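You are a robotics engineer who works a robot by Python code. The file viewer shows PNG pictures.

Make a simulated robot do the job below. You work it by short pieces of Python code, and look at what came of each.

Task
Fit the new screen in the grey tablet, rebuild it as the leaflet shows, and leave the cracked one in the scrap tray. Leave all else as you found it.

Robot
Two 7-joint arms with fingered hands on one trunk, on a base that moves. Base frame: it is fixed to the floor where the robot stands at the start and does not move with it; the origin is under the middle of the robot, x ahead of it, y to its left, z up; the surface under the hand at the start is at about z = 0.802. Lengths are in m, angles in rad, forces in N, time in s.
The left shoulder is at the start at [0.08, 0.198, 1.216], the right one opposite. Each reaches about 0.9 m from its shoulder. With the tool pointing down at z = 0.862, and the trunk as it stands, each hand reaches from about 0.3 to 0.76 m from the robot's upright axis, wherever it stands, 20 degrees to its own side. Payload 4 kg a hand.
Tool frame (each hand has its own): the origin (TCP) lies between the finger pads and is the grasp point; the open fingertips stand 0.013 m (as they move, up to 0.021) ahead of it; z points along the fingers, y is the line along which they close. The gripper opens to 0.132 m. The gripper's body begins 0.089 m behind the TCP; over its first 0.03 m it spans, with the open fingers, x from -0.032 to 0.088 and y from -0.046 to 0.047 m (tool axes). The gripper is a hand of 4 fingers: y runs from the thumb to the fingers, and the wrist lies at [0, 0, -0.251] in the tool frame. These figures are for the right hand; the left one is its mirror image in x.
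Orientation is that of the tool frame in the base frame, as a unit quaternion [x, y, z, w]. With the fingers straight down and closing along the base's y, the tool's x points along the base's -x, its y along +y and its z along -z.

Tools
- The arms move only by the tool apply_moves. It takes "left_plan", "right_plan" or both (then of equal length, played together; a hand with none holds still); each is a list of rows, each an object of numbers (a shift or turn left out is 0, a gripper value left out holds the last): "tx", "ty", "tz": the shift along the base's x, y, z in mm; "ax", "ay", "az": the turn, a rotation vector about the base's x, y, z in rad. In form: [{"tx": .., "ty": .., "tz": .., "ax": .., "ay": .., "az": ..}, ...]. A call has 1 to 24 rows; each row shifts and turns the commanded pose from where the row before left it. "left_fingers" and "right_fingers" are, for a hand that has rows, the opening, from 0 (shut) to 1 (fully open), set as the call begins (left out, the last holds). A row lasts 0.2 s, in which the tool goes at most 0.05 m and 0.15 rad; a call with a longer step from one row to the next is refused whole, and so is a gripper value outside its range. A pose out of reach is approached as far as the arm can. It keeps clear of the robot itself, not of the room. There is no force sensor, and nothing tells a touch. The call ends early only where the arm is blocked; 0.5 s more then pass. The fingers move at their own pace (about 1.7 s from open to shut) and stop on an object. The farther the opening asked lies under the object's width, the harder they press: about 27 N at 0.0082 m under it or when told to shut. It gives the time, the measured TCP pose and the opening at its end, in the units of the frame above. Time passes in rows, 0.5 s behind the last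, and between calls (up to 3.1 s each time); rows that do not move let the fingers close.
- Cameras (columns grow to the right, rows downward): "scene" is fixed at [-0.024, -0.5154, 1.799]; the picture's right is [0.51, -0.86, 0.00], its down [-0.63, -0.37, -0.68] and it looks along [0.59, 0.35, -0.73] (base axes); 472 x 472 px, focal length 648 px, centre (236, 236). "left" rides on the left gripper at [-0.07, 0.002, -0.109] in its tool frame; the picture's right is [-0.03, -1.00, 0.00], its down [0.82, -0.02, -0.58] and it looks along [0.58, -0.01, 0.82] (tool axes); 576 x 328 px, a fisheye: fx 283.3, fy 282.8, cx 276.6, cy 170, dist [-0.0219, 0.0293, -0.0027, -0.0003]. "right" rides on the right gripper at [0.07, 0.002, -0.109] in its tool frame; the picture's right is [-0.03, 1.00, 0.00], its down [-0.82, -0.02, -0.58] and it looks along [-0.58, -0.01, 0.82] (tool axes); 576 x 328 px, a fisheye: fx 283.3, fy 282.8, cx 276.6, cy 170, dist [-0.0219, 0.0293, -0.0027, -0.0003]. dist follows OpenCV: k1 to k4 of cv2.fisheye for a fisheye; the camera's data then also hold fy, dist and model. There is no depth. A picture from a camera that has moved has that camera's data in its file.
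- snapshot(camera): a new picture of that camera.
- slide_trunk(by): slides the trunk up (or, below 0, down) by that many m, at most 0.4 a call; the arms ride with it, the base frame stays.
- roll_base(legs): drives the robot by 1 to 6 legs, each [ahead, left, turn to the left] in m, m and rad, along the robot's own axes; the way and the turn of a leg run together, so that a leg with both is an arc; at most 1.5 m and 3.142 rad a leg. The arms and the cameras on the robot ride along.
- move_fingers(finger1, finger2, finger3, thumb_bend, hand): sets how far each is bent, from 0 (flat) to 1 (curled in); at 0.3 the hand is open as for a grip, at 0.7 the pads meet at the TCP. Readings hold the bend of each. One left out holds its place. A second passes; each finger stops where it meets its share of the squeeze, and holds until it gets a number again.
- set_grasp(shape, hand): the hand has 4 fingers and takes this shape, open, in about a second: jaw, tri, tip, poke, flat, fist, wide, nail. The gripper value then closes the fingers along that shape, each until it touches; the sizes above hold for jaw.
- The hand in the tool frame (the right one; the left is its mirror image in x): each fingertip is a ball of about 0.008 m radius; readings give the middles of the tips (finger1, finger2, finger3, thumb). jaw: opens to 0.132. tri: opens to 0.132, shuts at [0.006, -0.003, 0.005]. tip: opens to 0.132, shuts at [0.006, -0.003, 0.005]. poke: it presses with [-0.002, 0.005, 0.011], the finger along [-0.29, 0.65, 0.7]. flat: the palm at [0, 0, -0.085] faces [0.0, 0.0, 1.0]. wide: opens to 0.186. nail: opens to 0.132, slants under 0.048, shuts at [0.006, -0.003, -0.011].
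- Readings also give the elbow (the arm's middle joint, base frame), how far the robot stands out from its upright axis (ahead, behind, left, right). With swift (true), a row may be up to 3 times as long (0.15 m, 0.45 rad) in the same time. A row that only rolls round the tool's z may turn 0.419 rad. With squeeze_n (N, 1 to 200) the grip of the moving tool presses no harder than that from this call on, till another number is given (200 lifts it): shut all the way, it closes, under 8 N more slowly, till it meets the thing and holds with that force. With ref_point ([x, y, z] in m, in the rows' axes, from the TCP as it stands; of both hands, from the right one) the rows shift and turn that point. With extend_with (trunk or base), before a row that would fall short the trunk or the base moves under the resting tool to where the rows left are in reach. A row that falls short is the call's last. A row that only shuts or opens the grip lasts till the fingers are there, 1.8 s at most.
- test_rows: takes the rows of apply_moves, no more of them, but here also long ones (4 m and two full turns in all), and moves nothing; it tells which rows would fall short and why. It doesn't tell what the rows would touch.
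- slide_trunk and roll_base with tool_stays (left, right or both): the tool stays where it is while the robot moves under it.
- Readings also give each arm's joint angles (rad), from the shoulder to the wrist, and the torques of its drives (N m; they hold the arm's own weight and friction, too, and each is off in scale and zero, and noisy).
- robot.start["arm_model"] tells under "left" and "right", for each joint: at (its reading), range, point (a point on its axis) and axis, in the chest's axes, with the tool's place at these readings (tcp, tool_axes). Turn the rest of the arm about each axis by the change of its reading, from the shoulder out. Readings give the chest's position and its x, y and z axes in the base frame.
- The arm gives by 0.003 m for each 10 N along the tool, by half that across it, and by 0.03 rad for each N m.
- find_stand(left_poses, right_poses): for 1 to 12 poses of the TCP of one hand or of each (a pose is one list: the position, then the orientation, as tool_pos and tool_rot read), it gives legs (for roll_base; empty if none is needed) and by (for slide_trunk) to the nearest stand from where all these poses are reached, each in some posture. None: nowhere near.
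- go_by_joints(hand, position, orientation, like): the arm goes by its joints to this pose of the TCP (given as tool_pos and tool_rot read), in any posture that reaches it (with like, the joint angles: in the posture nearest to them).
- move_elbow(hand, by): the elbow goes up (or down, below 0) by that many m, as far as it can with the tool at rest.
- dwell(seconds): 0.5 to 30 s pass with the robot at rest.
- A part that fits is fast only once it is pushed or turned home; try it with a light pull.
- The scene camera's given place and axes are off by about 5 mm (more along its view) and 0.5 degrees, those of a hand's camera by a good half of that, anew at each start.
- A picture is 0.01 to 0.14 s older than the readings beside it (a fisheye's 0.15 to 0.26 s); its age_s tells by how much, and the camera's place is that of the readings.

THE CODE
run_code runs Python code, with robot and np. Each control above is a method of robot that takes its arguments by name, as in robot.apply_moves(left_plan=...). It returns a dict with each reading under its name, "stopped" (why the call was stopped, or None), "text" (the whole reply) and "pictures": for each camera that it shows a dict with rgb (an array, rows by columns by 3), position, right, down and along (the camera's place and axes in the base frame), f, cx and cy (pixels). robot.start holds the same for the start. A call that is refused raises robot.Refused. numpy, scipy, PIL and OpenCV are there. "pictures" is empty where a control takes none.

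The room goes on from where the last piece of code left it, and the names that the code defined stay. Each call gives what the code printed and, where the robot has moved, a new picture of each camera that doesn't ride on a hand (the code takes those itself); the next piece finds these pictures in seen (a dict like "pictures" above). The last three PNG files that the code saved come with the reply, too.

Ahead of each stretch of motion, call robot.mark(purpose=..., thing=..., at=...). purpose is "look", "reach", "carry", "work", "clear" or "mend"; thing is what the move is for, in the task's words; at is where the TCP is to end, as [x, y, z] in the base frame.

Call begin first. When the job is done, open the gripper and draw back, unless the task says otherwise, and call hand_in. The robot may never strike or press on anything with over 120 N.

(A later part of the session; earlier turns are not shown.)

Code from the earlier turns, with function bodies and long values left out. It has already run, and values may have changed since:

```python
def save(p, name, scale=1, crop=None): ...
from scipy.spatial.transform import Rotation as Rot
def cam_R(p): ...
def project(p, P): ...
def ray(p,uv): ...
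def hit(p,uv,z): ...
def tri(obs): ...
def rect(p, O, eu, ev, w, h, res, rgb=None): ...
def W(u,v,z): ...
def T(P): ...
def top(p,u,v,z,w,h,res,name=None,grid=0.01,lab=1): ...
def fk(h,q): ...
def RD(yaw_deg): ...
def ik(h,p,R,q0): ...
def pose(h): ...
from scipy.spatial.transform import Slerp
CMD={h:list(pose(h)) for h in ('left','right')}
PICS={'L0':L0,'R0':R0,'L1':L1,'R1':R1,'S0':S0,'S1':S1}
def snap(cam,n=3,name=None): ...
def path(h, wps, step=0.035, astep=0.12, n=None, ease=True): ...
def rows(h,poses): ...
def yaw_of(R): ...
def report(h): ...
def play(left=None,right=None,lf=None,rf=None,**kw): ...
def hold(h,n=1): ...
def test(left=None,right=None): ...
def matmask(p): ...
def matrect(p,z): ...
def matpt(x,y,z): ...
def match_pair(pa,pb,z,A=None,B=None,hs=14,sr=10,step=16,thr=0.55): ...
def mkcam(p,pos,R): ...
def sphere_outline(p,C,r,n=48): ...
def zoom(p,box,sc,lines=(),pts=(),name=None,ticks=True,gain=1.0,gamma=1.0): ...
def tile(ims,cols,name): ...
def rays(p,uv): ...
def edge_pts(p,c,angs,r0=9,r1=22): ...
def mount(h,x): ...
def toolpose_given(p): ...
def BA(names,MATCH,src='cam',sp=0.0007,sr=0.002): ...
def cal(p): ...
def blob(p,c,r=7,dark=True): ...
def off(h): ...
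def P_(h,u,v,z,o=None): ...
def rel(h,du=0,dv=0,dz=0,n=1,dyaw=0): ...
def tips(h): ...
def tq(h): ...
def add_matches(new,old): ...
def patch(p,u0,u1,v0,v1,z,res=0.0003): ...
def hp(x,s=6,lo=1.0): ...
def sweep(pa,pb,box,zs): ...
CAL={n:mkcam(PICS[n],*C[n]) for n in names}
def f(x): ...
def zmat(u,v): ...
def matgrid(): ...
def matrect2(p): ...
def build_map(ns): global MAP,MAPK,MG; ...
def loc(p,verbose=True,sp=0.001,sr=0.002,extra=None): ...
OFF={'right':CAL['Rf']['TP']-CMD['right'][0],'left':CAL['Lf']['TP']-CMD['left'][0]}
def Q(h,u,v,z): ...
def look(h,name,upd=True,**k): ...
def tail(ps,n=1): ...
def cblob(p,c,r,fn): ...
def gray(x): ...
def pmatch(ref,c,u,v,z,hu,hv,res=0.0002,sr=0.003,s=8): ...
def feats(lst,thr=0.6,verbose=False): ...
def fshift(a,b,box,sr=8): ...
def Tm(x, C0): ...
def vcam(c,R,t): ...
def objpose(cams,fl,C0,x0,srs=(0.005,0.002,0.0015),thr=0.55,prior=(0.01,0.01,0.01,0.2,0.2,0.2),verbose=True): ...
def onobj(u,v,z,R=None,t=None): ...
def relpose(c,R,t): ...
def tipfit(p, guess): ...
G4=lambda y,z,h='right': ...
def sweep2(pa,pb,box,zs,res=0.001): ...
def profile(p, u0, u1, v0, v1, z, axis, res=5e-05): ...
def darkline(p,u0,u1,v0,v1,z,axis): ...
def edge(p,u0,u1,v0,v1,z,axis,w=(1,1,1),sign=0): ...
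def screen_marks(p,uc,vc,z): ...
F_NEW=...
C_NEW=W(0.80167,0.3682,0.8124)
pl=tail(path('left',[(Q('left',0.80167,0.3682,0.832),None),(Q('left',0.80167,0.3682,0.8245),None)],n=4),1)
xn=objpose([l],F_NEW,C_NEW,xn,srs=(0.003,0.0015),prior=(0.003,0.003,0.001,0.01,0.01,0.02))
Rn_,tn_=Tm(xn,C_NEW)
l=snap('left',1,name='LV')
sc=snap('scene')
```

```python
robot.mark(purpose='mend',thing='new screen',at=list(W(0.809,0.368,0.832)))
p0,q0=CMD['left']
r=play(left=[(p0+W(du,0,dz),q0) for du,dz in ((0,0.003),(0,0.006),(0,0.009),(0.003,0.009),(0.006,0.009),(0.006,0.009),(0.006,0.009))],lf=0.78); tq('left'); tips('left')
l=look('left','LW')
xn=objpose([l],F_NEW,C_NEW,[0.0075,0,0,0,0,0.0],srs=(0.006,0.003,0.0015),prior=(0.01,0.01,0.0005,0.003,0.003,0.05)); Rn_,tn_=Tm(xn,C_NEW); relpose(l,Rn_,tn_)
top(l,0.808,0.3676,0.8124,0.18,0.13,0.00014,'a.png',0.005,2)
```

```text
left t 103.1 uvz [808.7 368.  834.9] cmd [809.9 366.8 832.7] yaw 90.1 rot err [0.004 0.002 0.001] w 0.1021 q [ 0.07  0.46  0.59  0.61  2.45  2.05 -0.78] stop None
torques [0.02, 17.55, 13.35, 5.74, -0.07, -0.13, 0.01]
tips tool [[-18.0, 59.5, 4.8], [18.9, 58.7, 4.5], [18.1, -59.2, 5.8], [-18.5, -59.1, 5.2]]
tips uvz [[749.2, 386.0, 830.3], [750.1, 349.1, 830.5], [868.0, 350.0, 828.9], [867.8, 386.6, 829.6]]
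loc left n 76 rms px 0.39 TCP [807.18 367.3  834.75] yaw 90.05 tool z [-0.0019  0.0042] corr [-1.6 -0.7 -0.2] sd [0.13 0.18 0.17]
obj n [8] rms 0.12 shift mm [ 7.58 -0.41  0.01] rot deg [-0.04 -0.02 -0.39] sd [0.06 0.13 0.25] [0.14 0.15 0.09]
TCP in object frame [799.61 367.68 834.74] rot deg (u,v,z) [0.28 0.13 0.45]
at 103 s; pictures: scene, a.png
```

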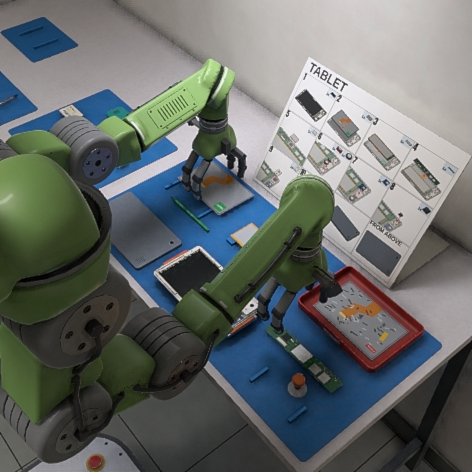

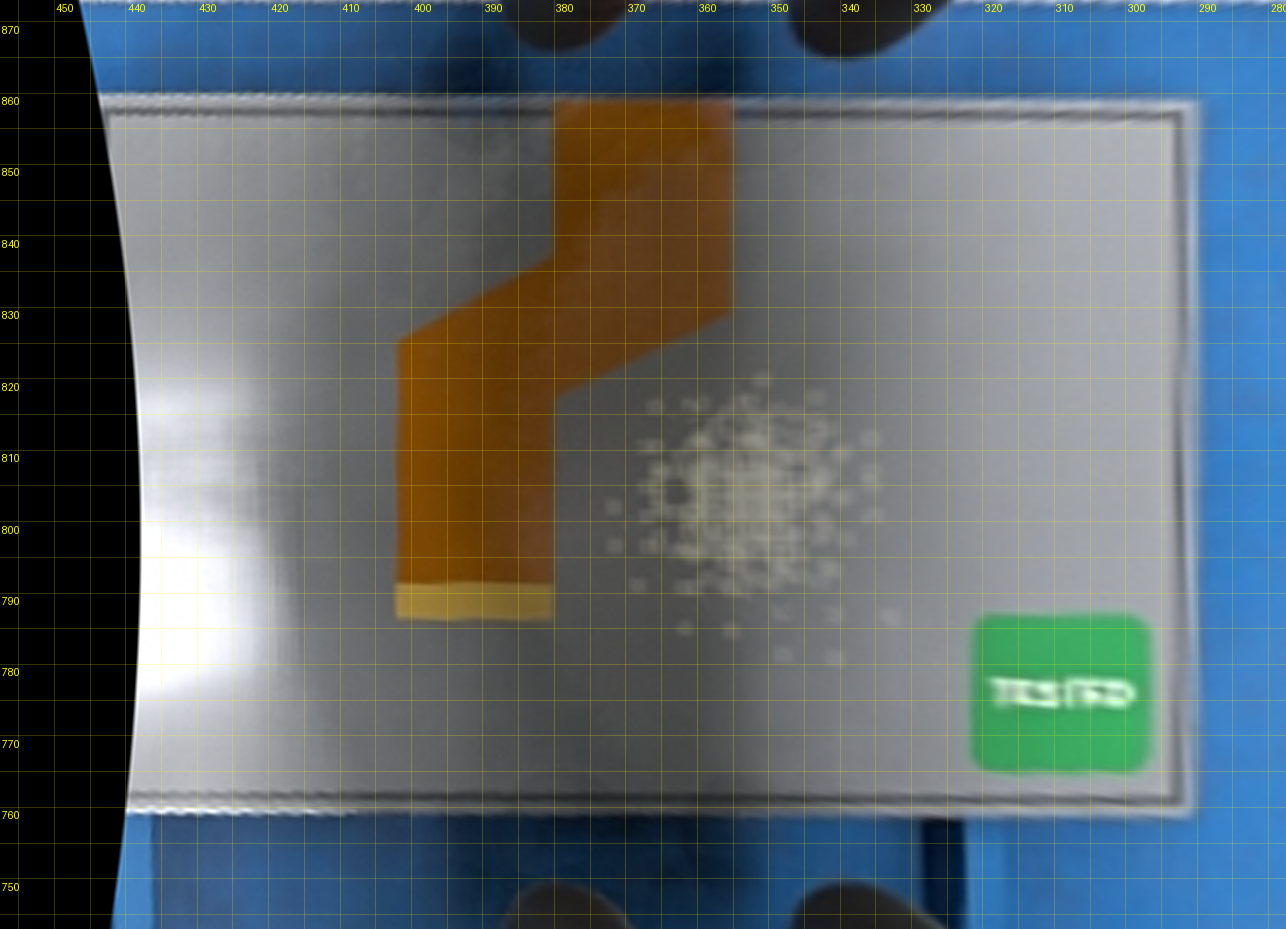

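```python
print(CMD,OFF)
pl=snap('left',name='LX'); pr=snap('right',name='RX'); ps=snap('scene',name='SX')
save(pl,'a.png',2); save(pr,'b.png',2); save(ps,'c.png',2)
```

```text
{'left': [array([0.88723921, 0.05716999, 0.83268447]), Rotation.from_matrix(array([[-0.35314829, -0.93556736,  0.        ],
                            [-0.93556736,  0.35314829,  0.        ],
                            [-0.        ,  0.        , -1.        ]]))], 'right': [array([ 0.62675218, -0.26804893,  0.88445522]), Rotation.from_matrix(array([[-0.35314829, -0.93556736,  0.        ],
                            [-0.93556736,  0.35314829,  0.        ],
                            [-0.        ,  0.        , -1.        ]]))]} {'right': array([-0.00143605,  0.00034467,  0.00124097]), 'left': array([-0.00236116,  0.001407  ,  0.00206296])}
at 103 s; pictures: a.png, b.png, c.png
```

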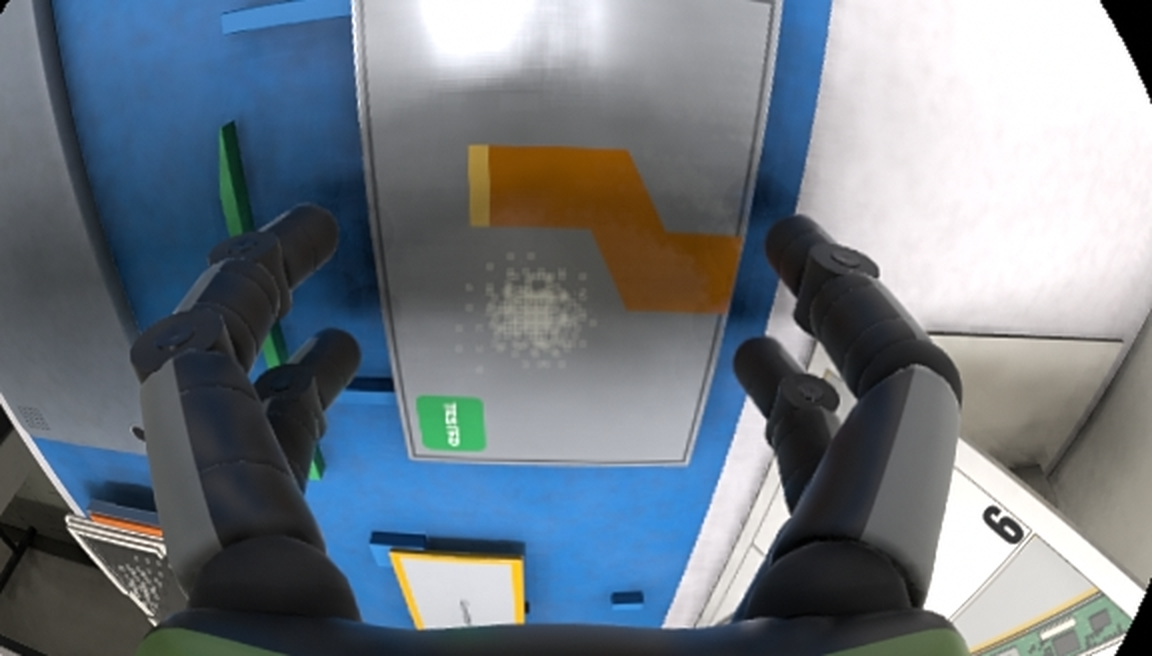

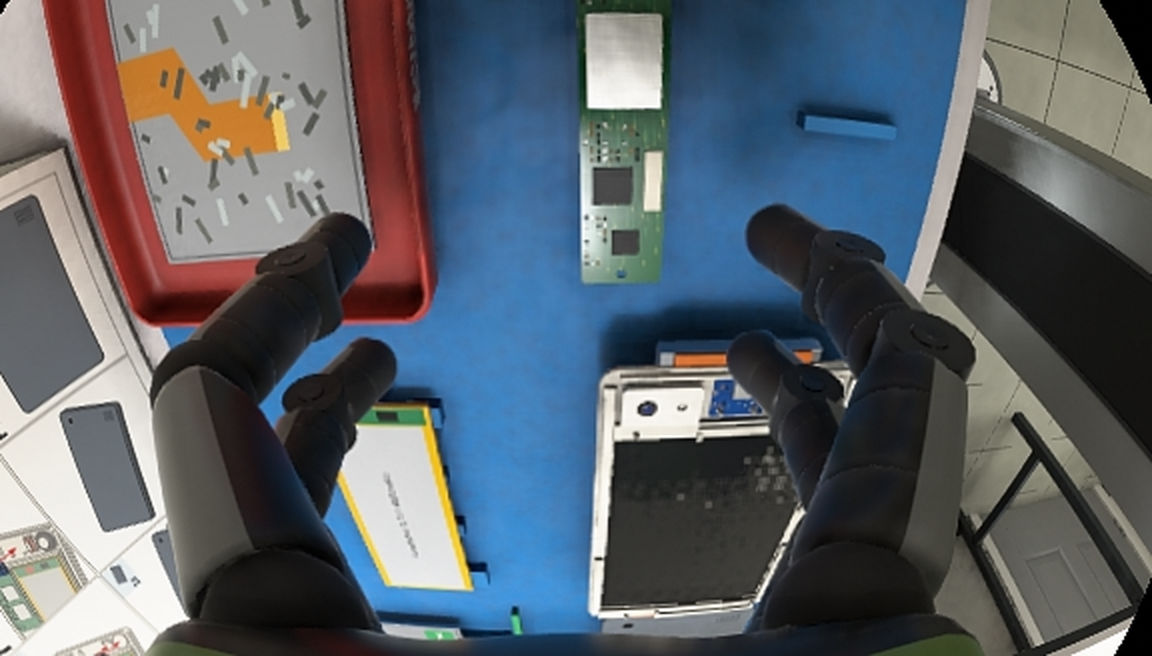

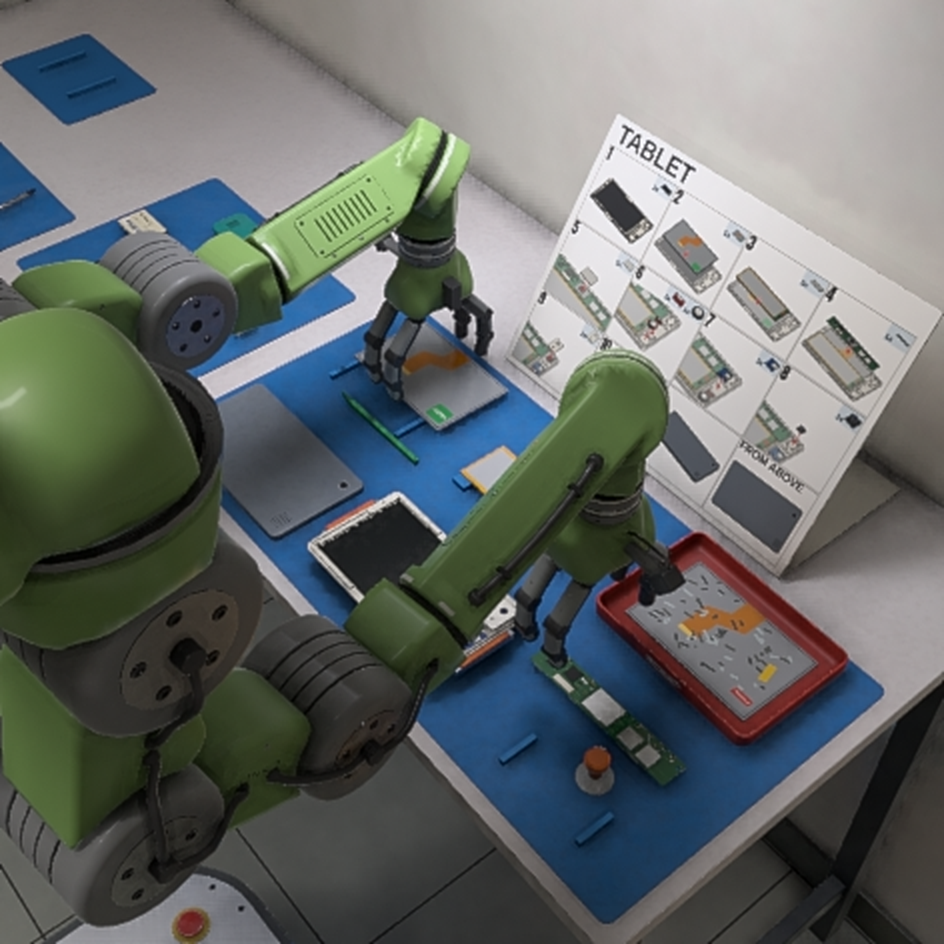

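```python
h='left'
dR=Rot.from_rotvec(W(*np.radians([-0.88,0.12,-0.45])))
RG=dR*CMD[h][1]
tgt=Q(h,0.80925,0.3678,0.8295)
robot.mark(purpose='mend',thing='new screen',at=W(0.80925,0.3678,0.8252).tolist())
play(left=tail(path(h,[(tgt,RG)],n=3),4),lf=0.65)
tips(h); tq(h)
c=look('left','LY')
xn2=objpose([c],F_NEW,C_NEW,xn); R2,t2=Tm(xn2,C_NEW); relpose(c,R2,t2); relpose(c,Rn_,tn_)
save(PICS['LY'],'a.png',2)
```

```text
left t 104.6 uvz [811.2 368.1 829. ] cmd [812.  367.3 827.4] yaw 89.3 rot err [ 0.008 -0.002 -0.004] w 0.0836 q [ 0.08  0.48  0.56  0.6   2.48  2.02 -0.78] stop None
tips tool [[-18.2, 50.3, 4.9], [17.6, 50.8, 5.3], [18.1, -49.4, 5.0], [-17.6, -50.7, 4.9]]
tips uvz [[761.1, 386.8, 824.0], [760.2, 351.0, 823.8], [860.4, 349.4, 824.1], [862.1, 385.1, 824.0]]
torques [0.31, 17.27, 13.15, 6.26, -0.04, -0.07, -0.04]
loc left n 62 rms px 0.32 TCP [809.96 367.33 828.89] yaw 89.49 tool z [-0.0017 -0.0074] corr [-1.2 -0.7 -0.1] sd [0.13 0.18 0.17]
obj n [8] rms 0.15 shift mm [ 7.73 -0.69 -0.09] rot deg [-0.05  0.08 -0.46] sd [0.06 0.18 0.34] [0.23 0.28 0.09]
TCP in object frame [802.21 368.01 828.98] rot deg (u,v,z) [-0.38  0.01 -0.05]
TCP in object frame [802.39 367.74 828.88] rot deg (u,v,z) [-0.39  0.11 -0.11]
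at 105 s; pictures: scene, a.png
```

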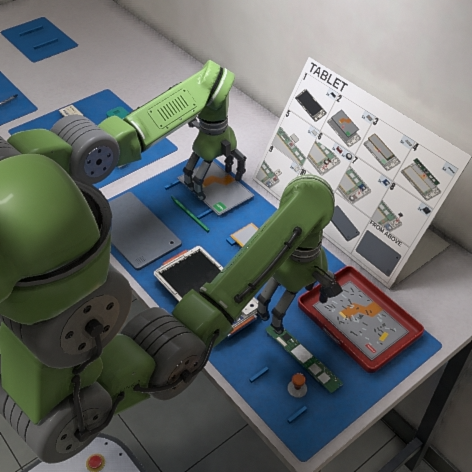

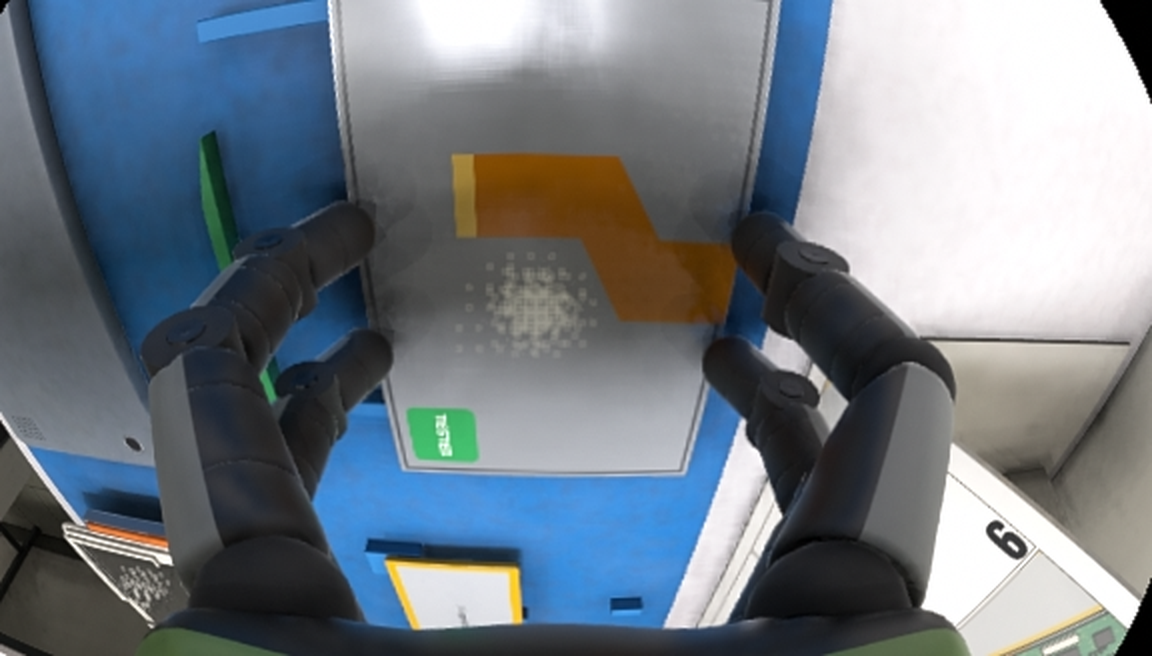

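```python
RG2=Rot.from_rotvec(W(*np.radians([-0.2,0.2,0.05])))*CMD[h][1]
p=CMD[h][0]+W(-0.0005,0.0002,-0.0052)
play(left=tail(path(h,[(p,RG2)],n=3,ease=False),2))
tips(h); tq(h)
c=look('left','LZ',upd=False)
xn3=objpose([c],F_NEW,C_NEW,xn2); R3,t3=Tm(xn3,C_NEW); relpose(c,R3,t3); relpose(c,Rn_,tn_)
save(PICS['LZ'],'a.png',2)
```

```text
left t 106.0 uvz [812.4 367.4 826.3] cmd [811.5 367.5 822.2] yaw 89.5 rot err [ 0.006  0.001 -0.002] w 0.0858 q [ 0.08  0.51  0.54  0.58  2.49  2.   -0.77] stop None
tips tool [[-18.5, 50.0, 6.1], [17.6, 50.8, 5.3], [18.2, -51.7, 5.3], [-17.6, -50.7, 4.9]]
tips uvz [[762.5, 386.2, 820.3], [761.4, 350.2, 821.5], [863.9, 348.6, 820.9], [863.2, 384.5, 820.9]]
torques [0.28, 15.66, 11.17, 4.49, -0.11, 0.07, -0.06]
loc left n 58 rms px 0.30 TCP [811.23 367.49 826.04] yaw 89.44 tool z [-0.0069 -0.0126] corr [-1.2  0.1 -0.3] sd [0.13 0.2  0.17]
obj n [8] rms 0.15 shift mm [ 7.85 -0.78 -0.11] rot deg [-0.2  -0.12 -0.54] sd [0.06 0.17 0.32] [0.23 0.27 0.09]
TCP in object frame [803.41 368.24 826.15] rot deg (u,v,z) [-0.53  0.51 -0.02]
TCP in object frame [803.66 367.91 826.03] rot deg (u,v,z) [-0.69  0.41 -0.16]
at 106 s; pictures: scene, a.png
```

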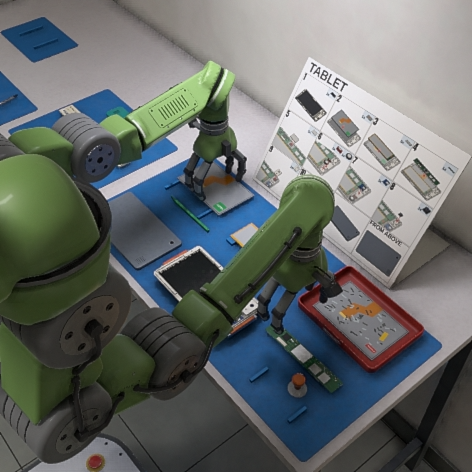

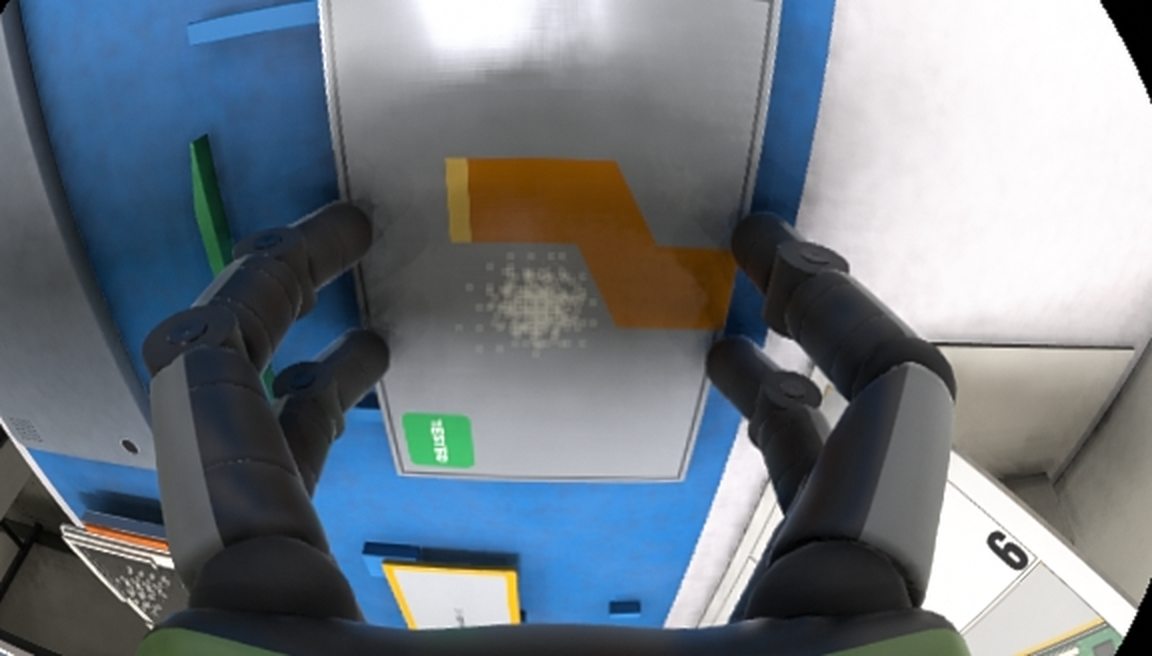

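```python
RG3=Rot.from_rotvec(W(*np.radians([0.0,-0.1,0.05])))*CMD[h][1]
p=CMD[h][0]+W(-0.0018,0.0,0.004)
play(left=tail(path(h,[(CMD[h][0]+W(-0.0004,0,0.003),None),(p,RG3)],n=2,ease=False),1))
tips(h); tq(h)
c=look('left','La1',upd=False)
xn4=objpose([c],F_NEW,C_NEW,xn3); R4,t4=Tm(xn4,C_NEW); relpose(c,R4,t4); relpose(c,Rn_,tn_)
save(PICS['La1'],'a.png',2)
```

```text
left t 106.8 uvz [808.6 368.9 827.4] cmd [809.7 367.5 826.2] yaw 89.5 rot err [ 0.003  0.005 -0.003] w 0.0862 q [ 0.08  0.48  0.56  0.6   2.48  2.02 -0.78] stop None
tips tool [[-18.4, 50.4, 4.3], [17.6, 50.8, 5.3], [18.2, -51.7, 5.3], [-17.6, -50.7, 4.9]]
tips uvz [[758.3, 387.7, 823.2], [757.6, 351.7, 822.8], [860.1, 350.2, 822.0], [859.4, 386.0, 821.8]]
torques [0.51, 17.74, 13.12, 5.95, -0.02, -0.03, -0.07]
loc left n 56 rms px 0.30 TCP [808.65 367.17 826.68] yaw 89.55 tool z [-0.0092 -0.0161] corr [ 0.  -1.8 -0.7] sd [0.14 0.2  0.17]
obj n [8] rms 0.14 shift mm [ 7.62 -0.63 -0.33] rot deg [-0.35 -0.09 -0.4 ] sd [0.06 0.17 0.32] [0.22 0.27 0.09]
TCP in object frame [801.05 367.7  827.01] rot deg (u,v,z) [-0.57  0.62 -0.05]
TCP in object frame [801.08 367.57 826.67] rot deg (u,v,z) [-0.89  0.54 -0.05]
at 107 s; pictures: scene, a.png
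```

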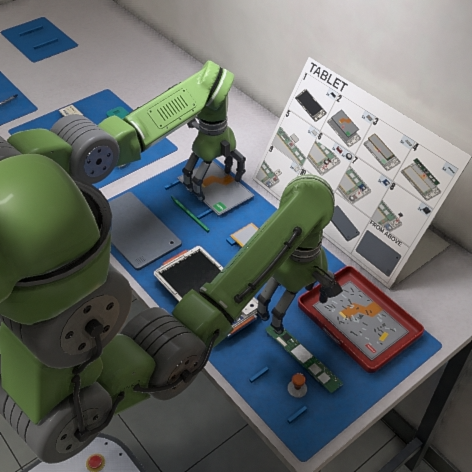

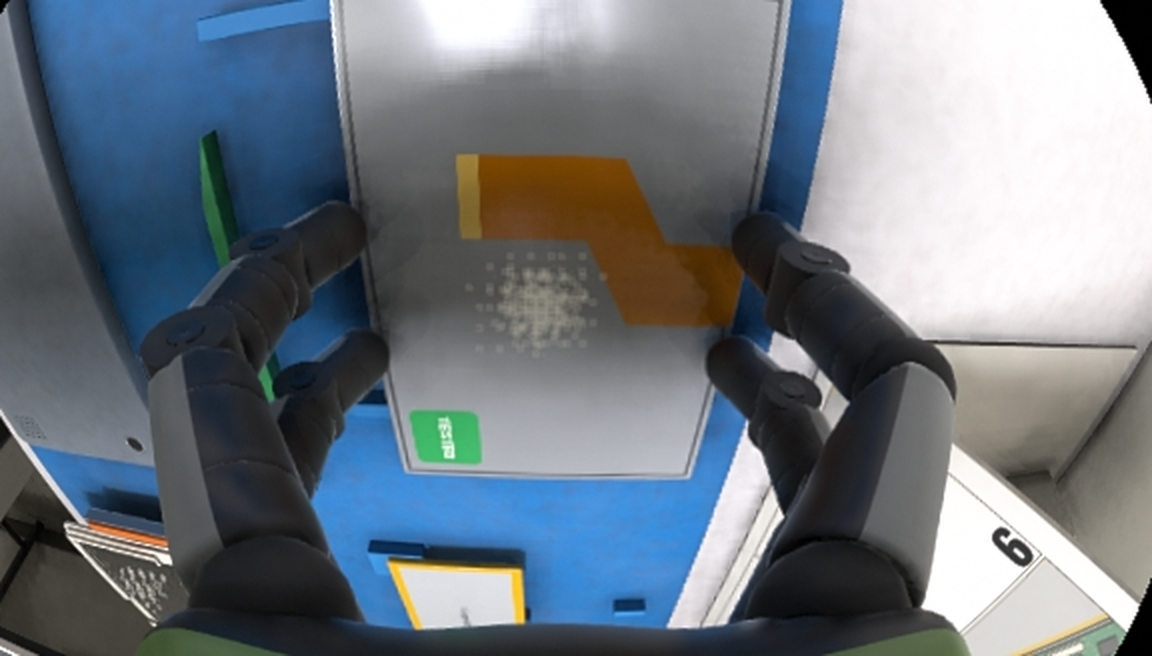

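```python
RG4=Rot.from_rotvec(W(*np.radians([0.0,-0.2,0.0])))*CMD[h][1]
p=CMD[h][0]+W(-0.0003,0.0,-0.0048)
play(left=tail(path(h,[(p,RG4)],n=3,ease=False),1))
tips(h); tq(h)
c=look('left','La2',upd=False)
xn5=objpose([c],F_NEW,C_NEW,xn4); R5,t5=Tm(xn5,C_NEW); relpose(c,R5,t5); relpose(c,Rn_,tn_)
save(PICS['La2'],'a.png',2)
```

```text
left t 107.9 uvz [808.4 368.9 824.5] cmd [809.4 367.5 821.4] yaw 89.6 rot err [ 0.001 -0.002 -0.001] w 0.0861 q [ 0.09  0.48  0.56  0.61  2.49  2.01 -0.78] stop None
tips tool [[-18.4, 50.4, 4.3], [17.6, 50.8, 5.3], [18.2, -51.7, 5.3], [-17.6, -50.7, 4.9]]
tips uvz [[758.2, 387.5, 819.8], [757.5, 351.5, 819.4], [860.0, 350.2, 819.6], [859.3, 386.0, 819.4]]
torques [-0.18, 15.85, 11.89, 5.11, -0.18, -0.25, 0.01]
loc left n 61 rms px 0.27 TCP [807.89 367.29 825.78] yaw 89.53 tool z [ 0.001  -0.0191] corr [-0.5 -1.6  1.3] sd [0.14 0.19 0.17]
obj n [8] rms 0.10 shift mm [ 7.62 -0.69 -0.34] rot deg [-0.3  -0.03 -0.47] sd [0.06 0.17 0.32] [0.22 0.27 0.09]
TCP in object frame [800.28 367.9  826.12] rot deg (u,v,z) [-0.79 -0.03 -0.  ]
TCP in object frame [800.33 367.68 825.77] rot deg (u,v,z) [-1.06 -0.05 -0.07]
at 108 s; pictures: scene, a.png
```

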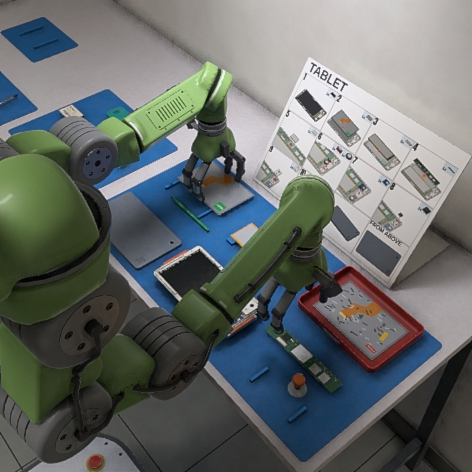

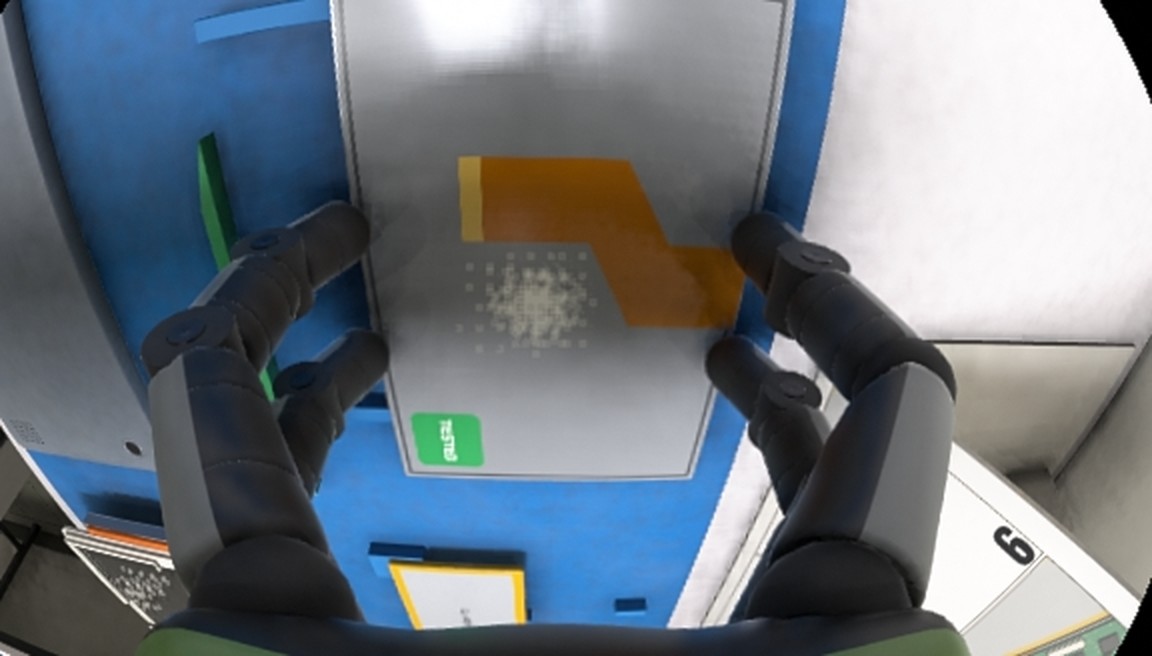

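```python
play(left=rel(h,du=0.0004,dz=-0.0015,n=1)); tq(h)
play(left=hold(h,4),lf=0.0,squeeze_n=18)
tips(h); tq(h)
c=look('left','La3',upd=False)
xn6=objpose([c],F_NEW,C_NEW,xn5); R6,t6=Tm(xn6,C_NEW); relpose(c,R6,t6)
save(PICS['La3'],'a.png',2)
```

```text
left t 108.2 uvz [808.7 368.7 824.1] cmd [809.8 367.5 819.9] yaw 89.5 rot err [ 0.002 -0.003 -0.003] w 0.0859 q [ 0.09  0.48  0.55  0.61  2.49  2.01 -0.78] stop None
torques [-0.14, 14.55, 10.28, 4.3, 0.08, -0.21, 0.0]
left t 109.5 uvz [808.3 368.7 824.1] cmd [809.8 367.5 819.9] yaw 89.6 rot err [ 0.002 -0.001 -0.001] w 0.0797 q [ 0.09  0.48  0.55  0.6   2.49  2.01 -0.78] stop None
tips tool [[-18.3, 48.1, 3.2], [18.1, 47.7, 5.2], [17.5, -50.2, 4.8], [-17.8, -48.8, 5.3]]
tips uvz [[760.3, 387.3, 820.6], [760.4, 350.9, 819.2], [858.3, 350.8, 819.6], [857.2, 386.0, 818.5]]
torques [0.15, 13.72, 10.62, 4.51, 0.09, -0.36, -0.05]
loc left n 58 rms px 0.33 TCP [808.29 367.36 825.27] yaw 89.59 tool z [-0.0013 -0.0169] corr [ 0.  -1.3  1.2] sd [0.13 0.2  0.17]
obj n [8] rms 0.10 shift mm [ 7.76 -0.73 -0.22] rot deg [-0.26 -0.04 -0.43] sd [0.06 0.17 0.31] [0.22 0.27 0.09]
TCP in object frame [800.53 368.01 825.49] rot deg (u,v,z) [-0.7   0.11  0.02]
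at 110 s; pictures: scene, a.png
```

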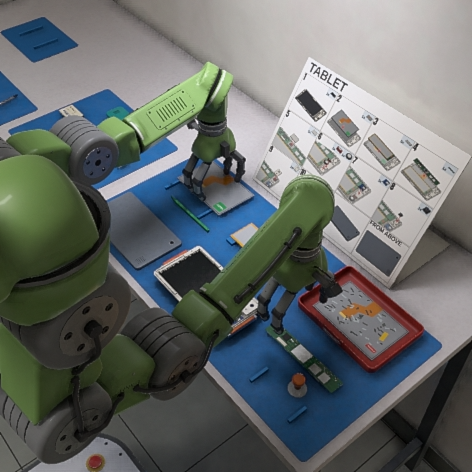

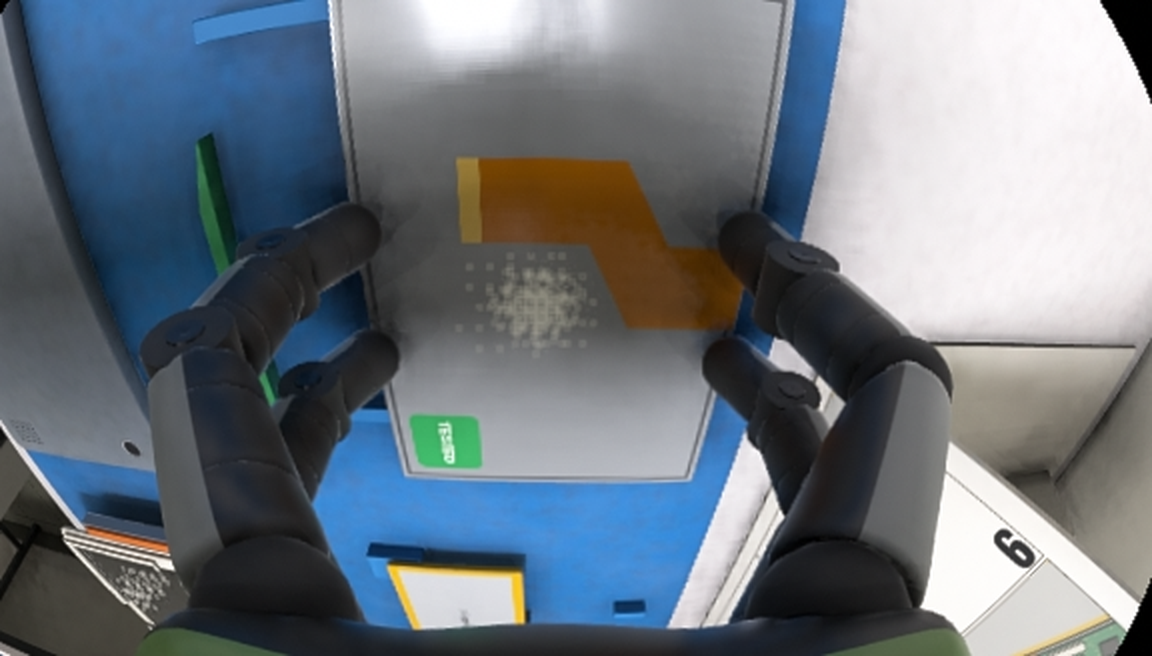

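```python
robot.mark(purpose='carry',thing='new screen',at=W(0.60733,0.146,0.845).tolist())
p0,q0=CMD[h]
ps=[(p0+W(0,0,dz),q0) for dz in (0.0015,0.003,0.0045,0.0065,0.009,0.012,0.015,0.015)]
play(left=ps)
tips(h); tq(h)
c=look('left','La4',upd=False)
x0=xn6.copy(); x0[2]+=0.0105
xn7=objpose([c],F_NEW,C_NEW,x0); R7,t7=Tm(xn7,C_NEW); relpose(c,R7,t7)
print(fshift(PICS['La3'],PICS['La4'],(215,60,375,175)),fshift(PICS['La3'],PICS['La4'],(200,200,250,238)))
save(PICS['La4'],'a.png',2)
```

```text
left t 111.3 uvz [810.  369.2 836.5] cmd [809.8 367.5 834.9] yaw 89.6 rot err [-0.     0.001  0.   ] w 0.078 q [ 0.09  0.47  0.59  0.61  2.47  2.05 -0.8 ] stop None
tips tool [[-18.0, 46.9, 4.2], [17.7, 46.4, 5.2], [17.5, -50.2, 4.8], [-17.7, -46.6, 4.6]]
tips uvz [[763.2, 387.4, 832.0], [763.5, 351.7, 831.7], [860.1, 351.3, 832.0], [856.7, 386.6, 831.5]]
torques [0.19, 18.18, 13.49, 6.09, -0.12, -0.01, -0.06]
loc left n 66 rms px 0.35 TCP [808.25 366.91 834.18] yaw 89.54 tool z [-0.0024 -0.0187] corr [-1.7 -2.3 -2.3] sd [0.14 0.18 0.18]
obj n [8] rms 0.10 shift mm [ 8.09 -1.12  8.49] rot deg [-0.36 -0.23 -0.57] sd [0.06 0.17 0.31] [0.22 0.27 0.09]
TCP in object frame [800.22 367.93 825.69] rot deg (u,v,z) [-0.72  0.36  0.11]
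(0.22, -0.18, 0.98) (0.73, -0.13, 0.93)
at 111 s; pictures: scene, a.png
```

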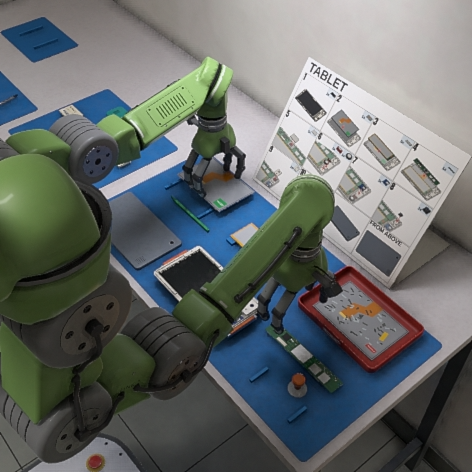

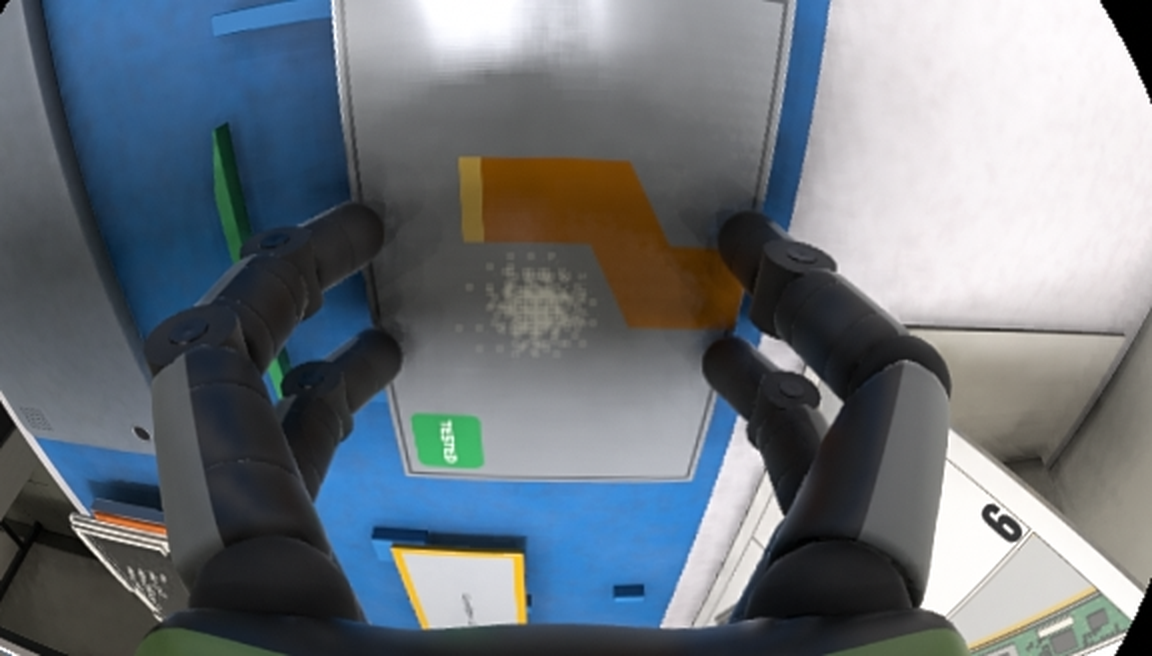

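```python
pin,Rin=relpose(c,R7,t7)
Rerr=Rot.from_matrix(c['TR'])*CMD[h][1].inv(); print('rot err true-cmd',np.degrees(T(Rerr.as_rotvec())).round(2))
OFF[h]=c['TP']-CMD[h][0]; print('OFF',T(OFF[h])*1000)
SEAT=W(0.60733,0.146,0.8312)
d=pin-C_NEW; print('hand rel. to screen centre',T(d)*1000)
Rdes=Rot.from_rotvec(W(*np.radians([-0.8,0.3,0.1])))*RD(90)
Rc=Rerr.inv()*Rdes
end=SEAT+d+W(0,0,0.011)-OFF[h]
p0=CMD[h][0]
wps=[(p0+W(-0.008,-0.009,0.014),None),(p0+W(-0.05,-0.055,0.032),None),(end+W(0.03,0.033,0.011),Rc),(end+W(0.004,0.0045,0.004),Rc),(end,Rc)]
ps=path(h,wps,n=30,ease=False)
# smooth speed profile
P=np.array([p0]+[p for p,q in ps]); s=np.linspace(0,1,31); n=16; tt=np.arange(1,n+1)/n; ss=tt-np.sin(2*np.pi*tt)/(2*np.pi)*0.8
sl=Slerp(s,Rot.concatenate([CMD[h][1]]+[q for p,q in ps]))
ps=[(np.array([np.interp(x,s,P[:,k]) for k in range(3)]),sl(min(x,1))) for x in ss]
print([ (T(p)*1000).round(0).tolist() for p,q in ps])
play(left=tail(ps,1))
tips(h); tq(h)
c=look('left','Lb1')
x0=np.array([-0.19435,-0.2222,0.0188+0.011,0,0,0])
print(fshift(PICS['La4'],PICS['Lb1'],(215,60,375,175)),fshift(PICS['La4'],PICS['Lb1'],(200,200,250,238)))
save(PICS['Lb1'],'a.png',2)
cr=look('right','Rb1'); save(PICS['Rb1'],'b.png',2)
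```

```text
TCP in object frame [800.22 367.93 825.69] rot deg (u,v,z) [-0.72  0.36  0.11]
rot err true-cmd [ 0.01  0.11 -0.11]
OFF [-1.50562701 -0.61234419 -0.75730961]
hand rel. to screen centre [-1.45104376 -0.27000282 13.29404685]
[[808.0, 365.0, 838.0], [805.0, 362.0, 843.0], [800.0, 356.0, 850.0], [789.0, 345.0, 854.0], [775.0, 329.0, 861.0], [756.0, 309.0, 867.0], [734.0, 285.0, 867.0], [711.0, 260.0, 867.0], [688.0, 234.0, 867.0], [666.0, 210.0, 867.0], [647.0, 190.0, 867.0], [632.0, 173.0, 866.0], [621.0, 161.0, 863.0], [614.0, 153.0, 861.0], [610.0, 149.0, 858.0], [607.0, 146.0, 856.0]]
left t 115.1 uvz [605.4 146.7 857.9] cmd [607.4 146.3 856.3] yaw 90.2 rot err [-0.001 -0.    -0.001] w 0.078 q [-0.47 -0.35  1.08  1.2   2.18  2.49 -0.52] stop None
tips tool [[-18.0, 46.9, 4.2], [17.7, 46.4, 5.2], [17.5, -50.2, 4.8], [-17.7, -46.6, 4.6]]
tips uvz [[558.4, 164.6, 853.6], [559.0, 128.8, 853.1], [655.6, 129.3, 853.2], [651.9, 164.5, 852.9]]
torques [0.03, 8.59, 12.57, 6.37, -0.02, -0.13, 0.01]
loc left n 86 rms px 0.40 TCP [605.63 147.4  859.04] yaw 90.11 tool z [-0.0037 -0.014 ] corr [0.3 0.7 1.1] sd [0.16 0.14 0.22]
(2.6, 1.93, 0.46) (0.0, -0.01, 0.88)
loc right n 133 rms px 0.37 TCP [679.59 -30.05 885.59] yaw 90.09 tool z [0.0001 0.0044] corr [-0.5 -0.2  0.4] sd [0.17 0.11 0.17]
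at 115 s; pictures: scene, a.png, b.png
```

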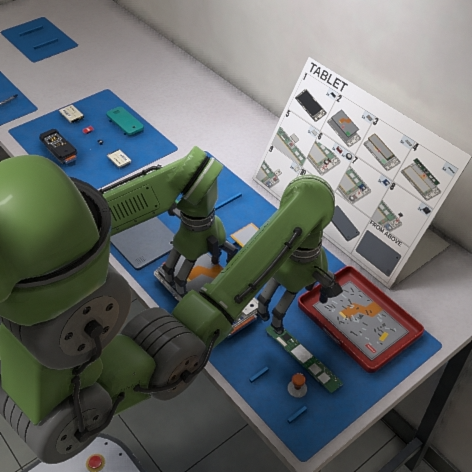

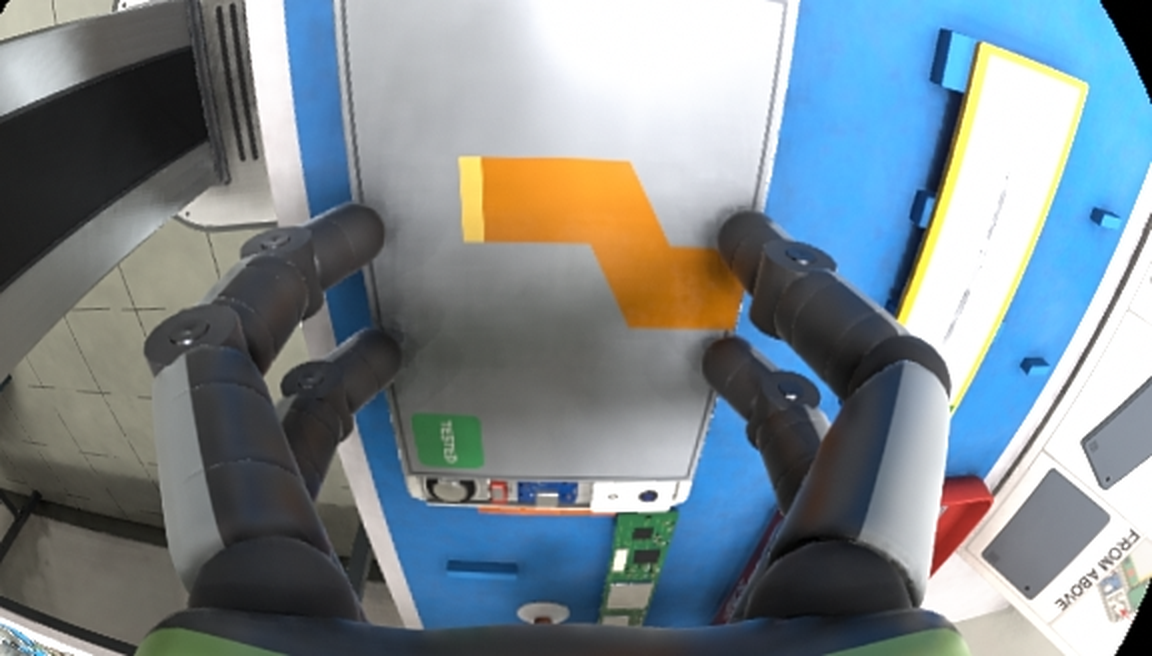

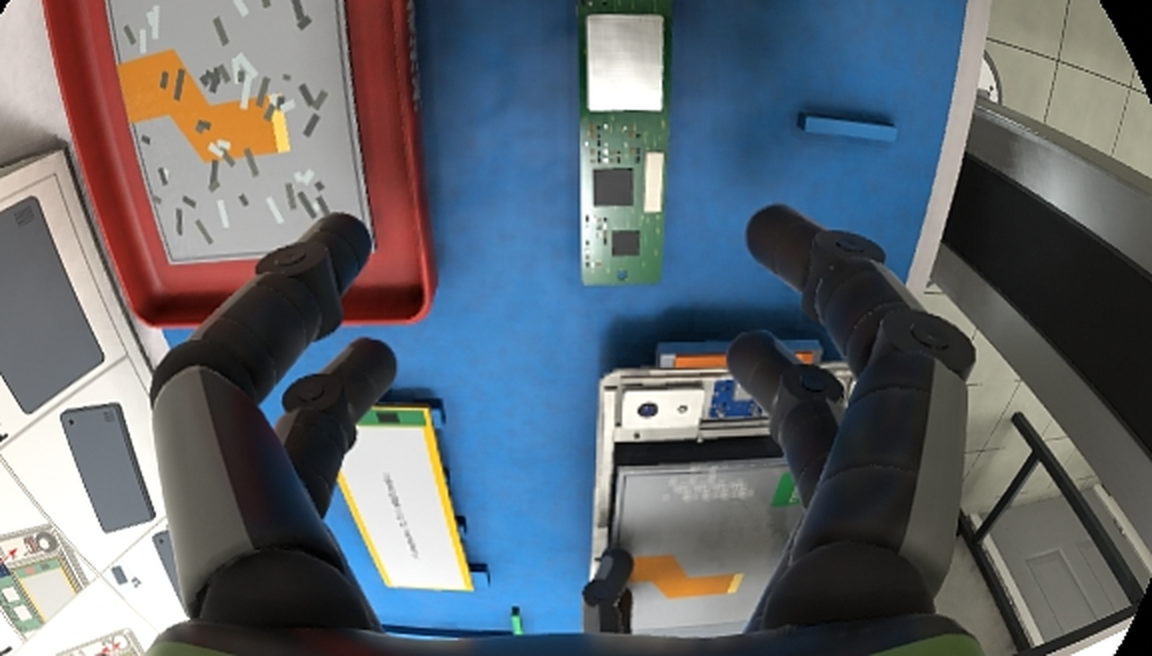

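```python
x0=np.array([-0.19435-0.0003,-0.2222+0.0017,0.0188+0.0145,0,0,0])
xa=objpose([c],F_NEW,C_NEW,x0); Ra,ta=Tm(xa,C_NEW); relpose(c,Ra,ta)
xb=objpose([c,cr],F_NEW,C_NEW,xa); Rb,tb=Tm(xb,C_NEW); relpose(c,Rb,tb)
print('centre', (T(Ra@C_NEW+ta)*1000).round(2),(T(Rb@C_NEW+tb)*1000).round(2))
zc=T(Ra@C_NEW+ta)
print('marks left', screen_marks(c,zc[0],zc[1],zc[2]))
for n in ('Lz','Lw','LR'):
    print(n,(T(CAL[n]['TP'])*1000).round(1))
print('old seated by Lz',screen_marks(CAL['Lz'],0.60733,0.146,0.8312))
a=top(c,0.607,0.075,0.833,0.13,0.13,0.00025); b=top(CAL['Lz'],0.607,0.075,0.833,0.13,0.13,0.00025)
a2=top(cr,0.607,0.075,0.833,0.13,0.13,0.00025); b2=top(CAL['Rz'],0.607,0.075,0.833,0.13,0.13,0.00025)
tile([a,b,a2,b2],2,'a.png')
```

```text
obj n [8] rms 0.14 shift mm [-194.51 -220.63   33.11] rot deg [-0.36 -0.26 -0.04] sd [0.06 0.17 0.33] [0.23 0.28 0.09]
TCP in object frame [800.2  367.95 825.94] rot deg (u,v,z) [-0.44  0.47  0.16]
obj n [8, 7] rms 0.38 shift mm [-194.58 -220.53   33.34] rot deg [-0.19 -0.15 -0.08] sd [0.06 0.08 0.12] [0.15 0.24 0.09]
TCP in object frame [800.25 367.89 825.71] rot deg (u,v,z) [-0.62  0.36  0.19]
centre [607.16 147.57 845.51] [607.09 147.67 845.74]
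marks left {'near': [559.31, 561.26, 559.16, 559.16], 'far': [655.36, 653.21, 655.01, 654.91], 'right': [72.07, 71.82], 'left': [219.57, 219.57], 'flexL': 181.87, 'flexM1': 160.22, 'flexR': 135.37, 'flexEnd': 584.01}
Lz [600.3 301.6 901.4]
Lw [600.4 301.  901.3]
LR [600.5 301.1 901.4]
old seated by Lz {'near': [559.58, 559.33, 559.28, 559.48], 'far': [654.33, 655.13, 654.93, 654.93], 'right': [70.5, 70.65], 'left': [221.25, 221.3], 'flexL': 180.85, 'flexM1': 158.7, 'flexR': 134.0, 'flexEnd': 584.13}
at 115 s; pictures: a.png
```

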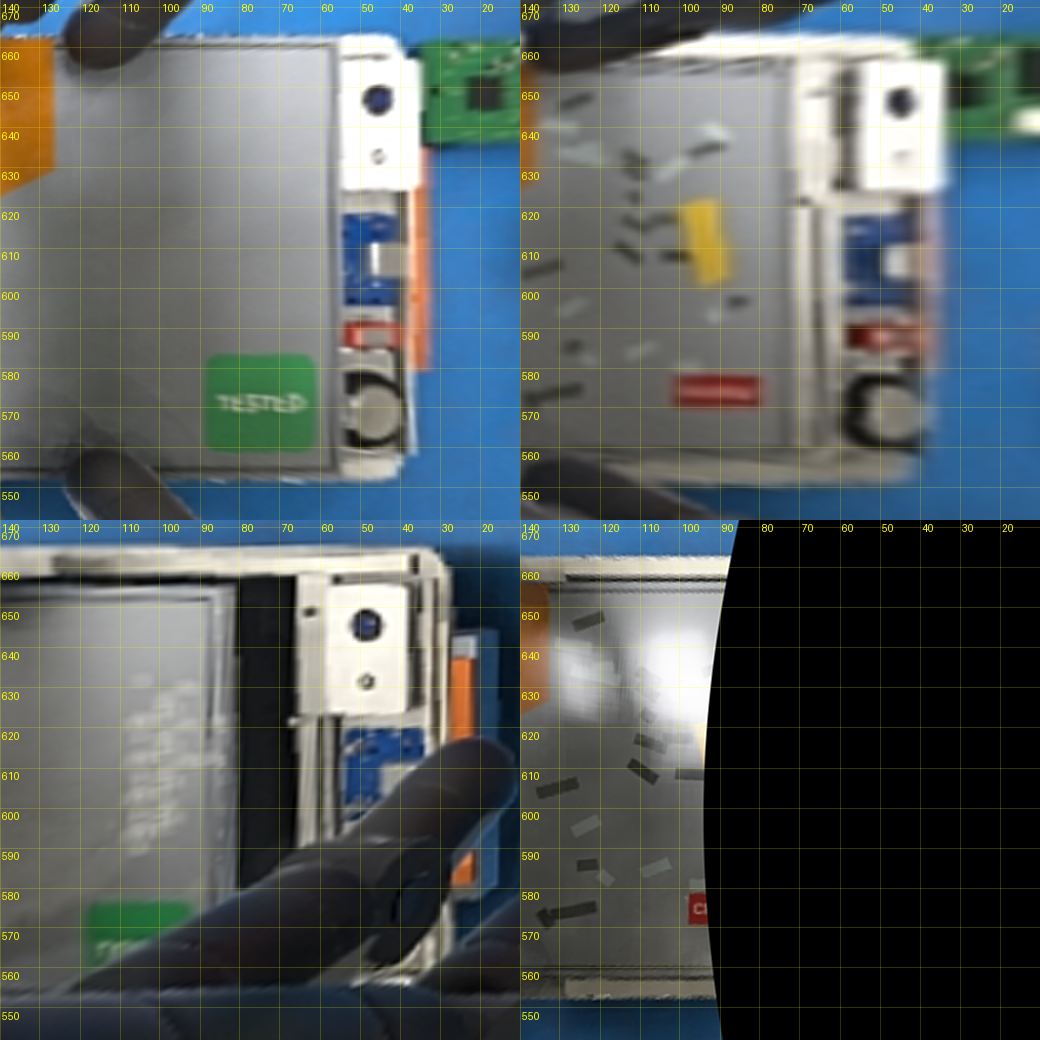

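```python
def scr(name,dx,both=True):
    global xs,Rs,ts,c,cr
    c=look('left',name,upd=False); cams=[c]
    if both: cr=look('right',name+'r',upd=False); cams.append(cr)
    xs=objpose(cams,F_NEW,C_NEW,xs+np.r_[dx,0,0,0]); Rs,ts=Tm(xs,C_NEW); relpose(c,Rs,ts)
    print('centre',(T(Rs@C_NEW+ts)*1000).round(2),'vs seat',(T(Rs@C_NEW+ts-SEAT)*1000).round(2))
xs=xb.copy()
play(left=tail(path(h,[(CMD[h][0]+W(0.0002,-0.0016,-0.0082),None)],n=3),1)); tq(h)
scr('Lb2',(0.0002,-0.0016,-0.0082))
```

```text
left t 116.1 uvz [606.9 143.4 849.3] cmd [607.6 144.7 848.1] yaw 90.2 rot err [-0.001 -0.    -0.001] w 0.078 q [-0.48 -0.33  1.04  1.2   2.2   2.46 -0.49] stop None
torques [-0.32, 9.52, 12.26, 6.16, -0.07, -0.05, 0.0]
loc left n 77 rms px 0.38 TCP [605.9  144.47 851.19] yaw 90.14 tool z [-0.0043 -0.0144] corr [-1.   1.1  1.9] sd [0.16 0.13 0.21]
loc right n 125 rms px 0.40 TCP [679.57 -30.07 885.57] yaw 90.09 tool z [0.     0.0049] corr [-0.5 -0.2  0.3] sd [0.17 0.12 0.17]
obj n [8, 7] rms 0.33 shift mm [-194.29 -223.47   25.46] rot deg [-0.16  0.04 -0.01] sd [0.06 0.08 0.12] [0.15 0.23 0.09]
TCP in object frame [800.18 367.9  825.73] rot deg (u,v,z) [-0.66  0.21  0.15]
centre [607.38 144.73 837.86] vs seat [ 0.05 -1.27  6.66]
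at 116 s; pictures: scene
```

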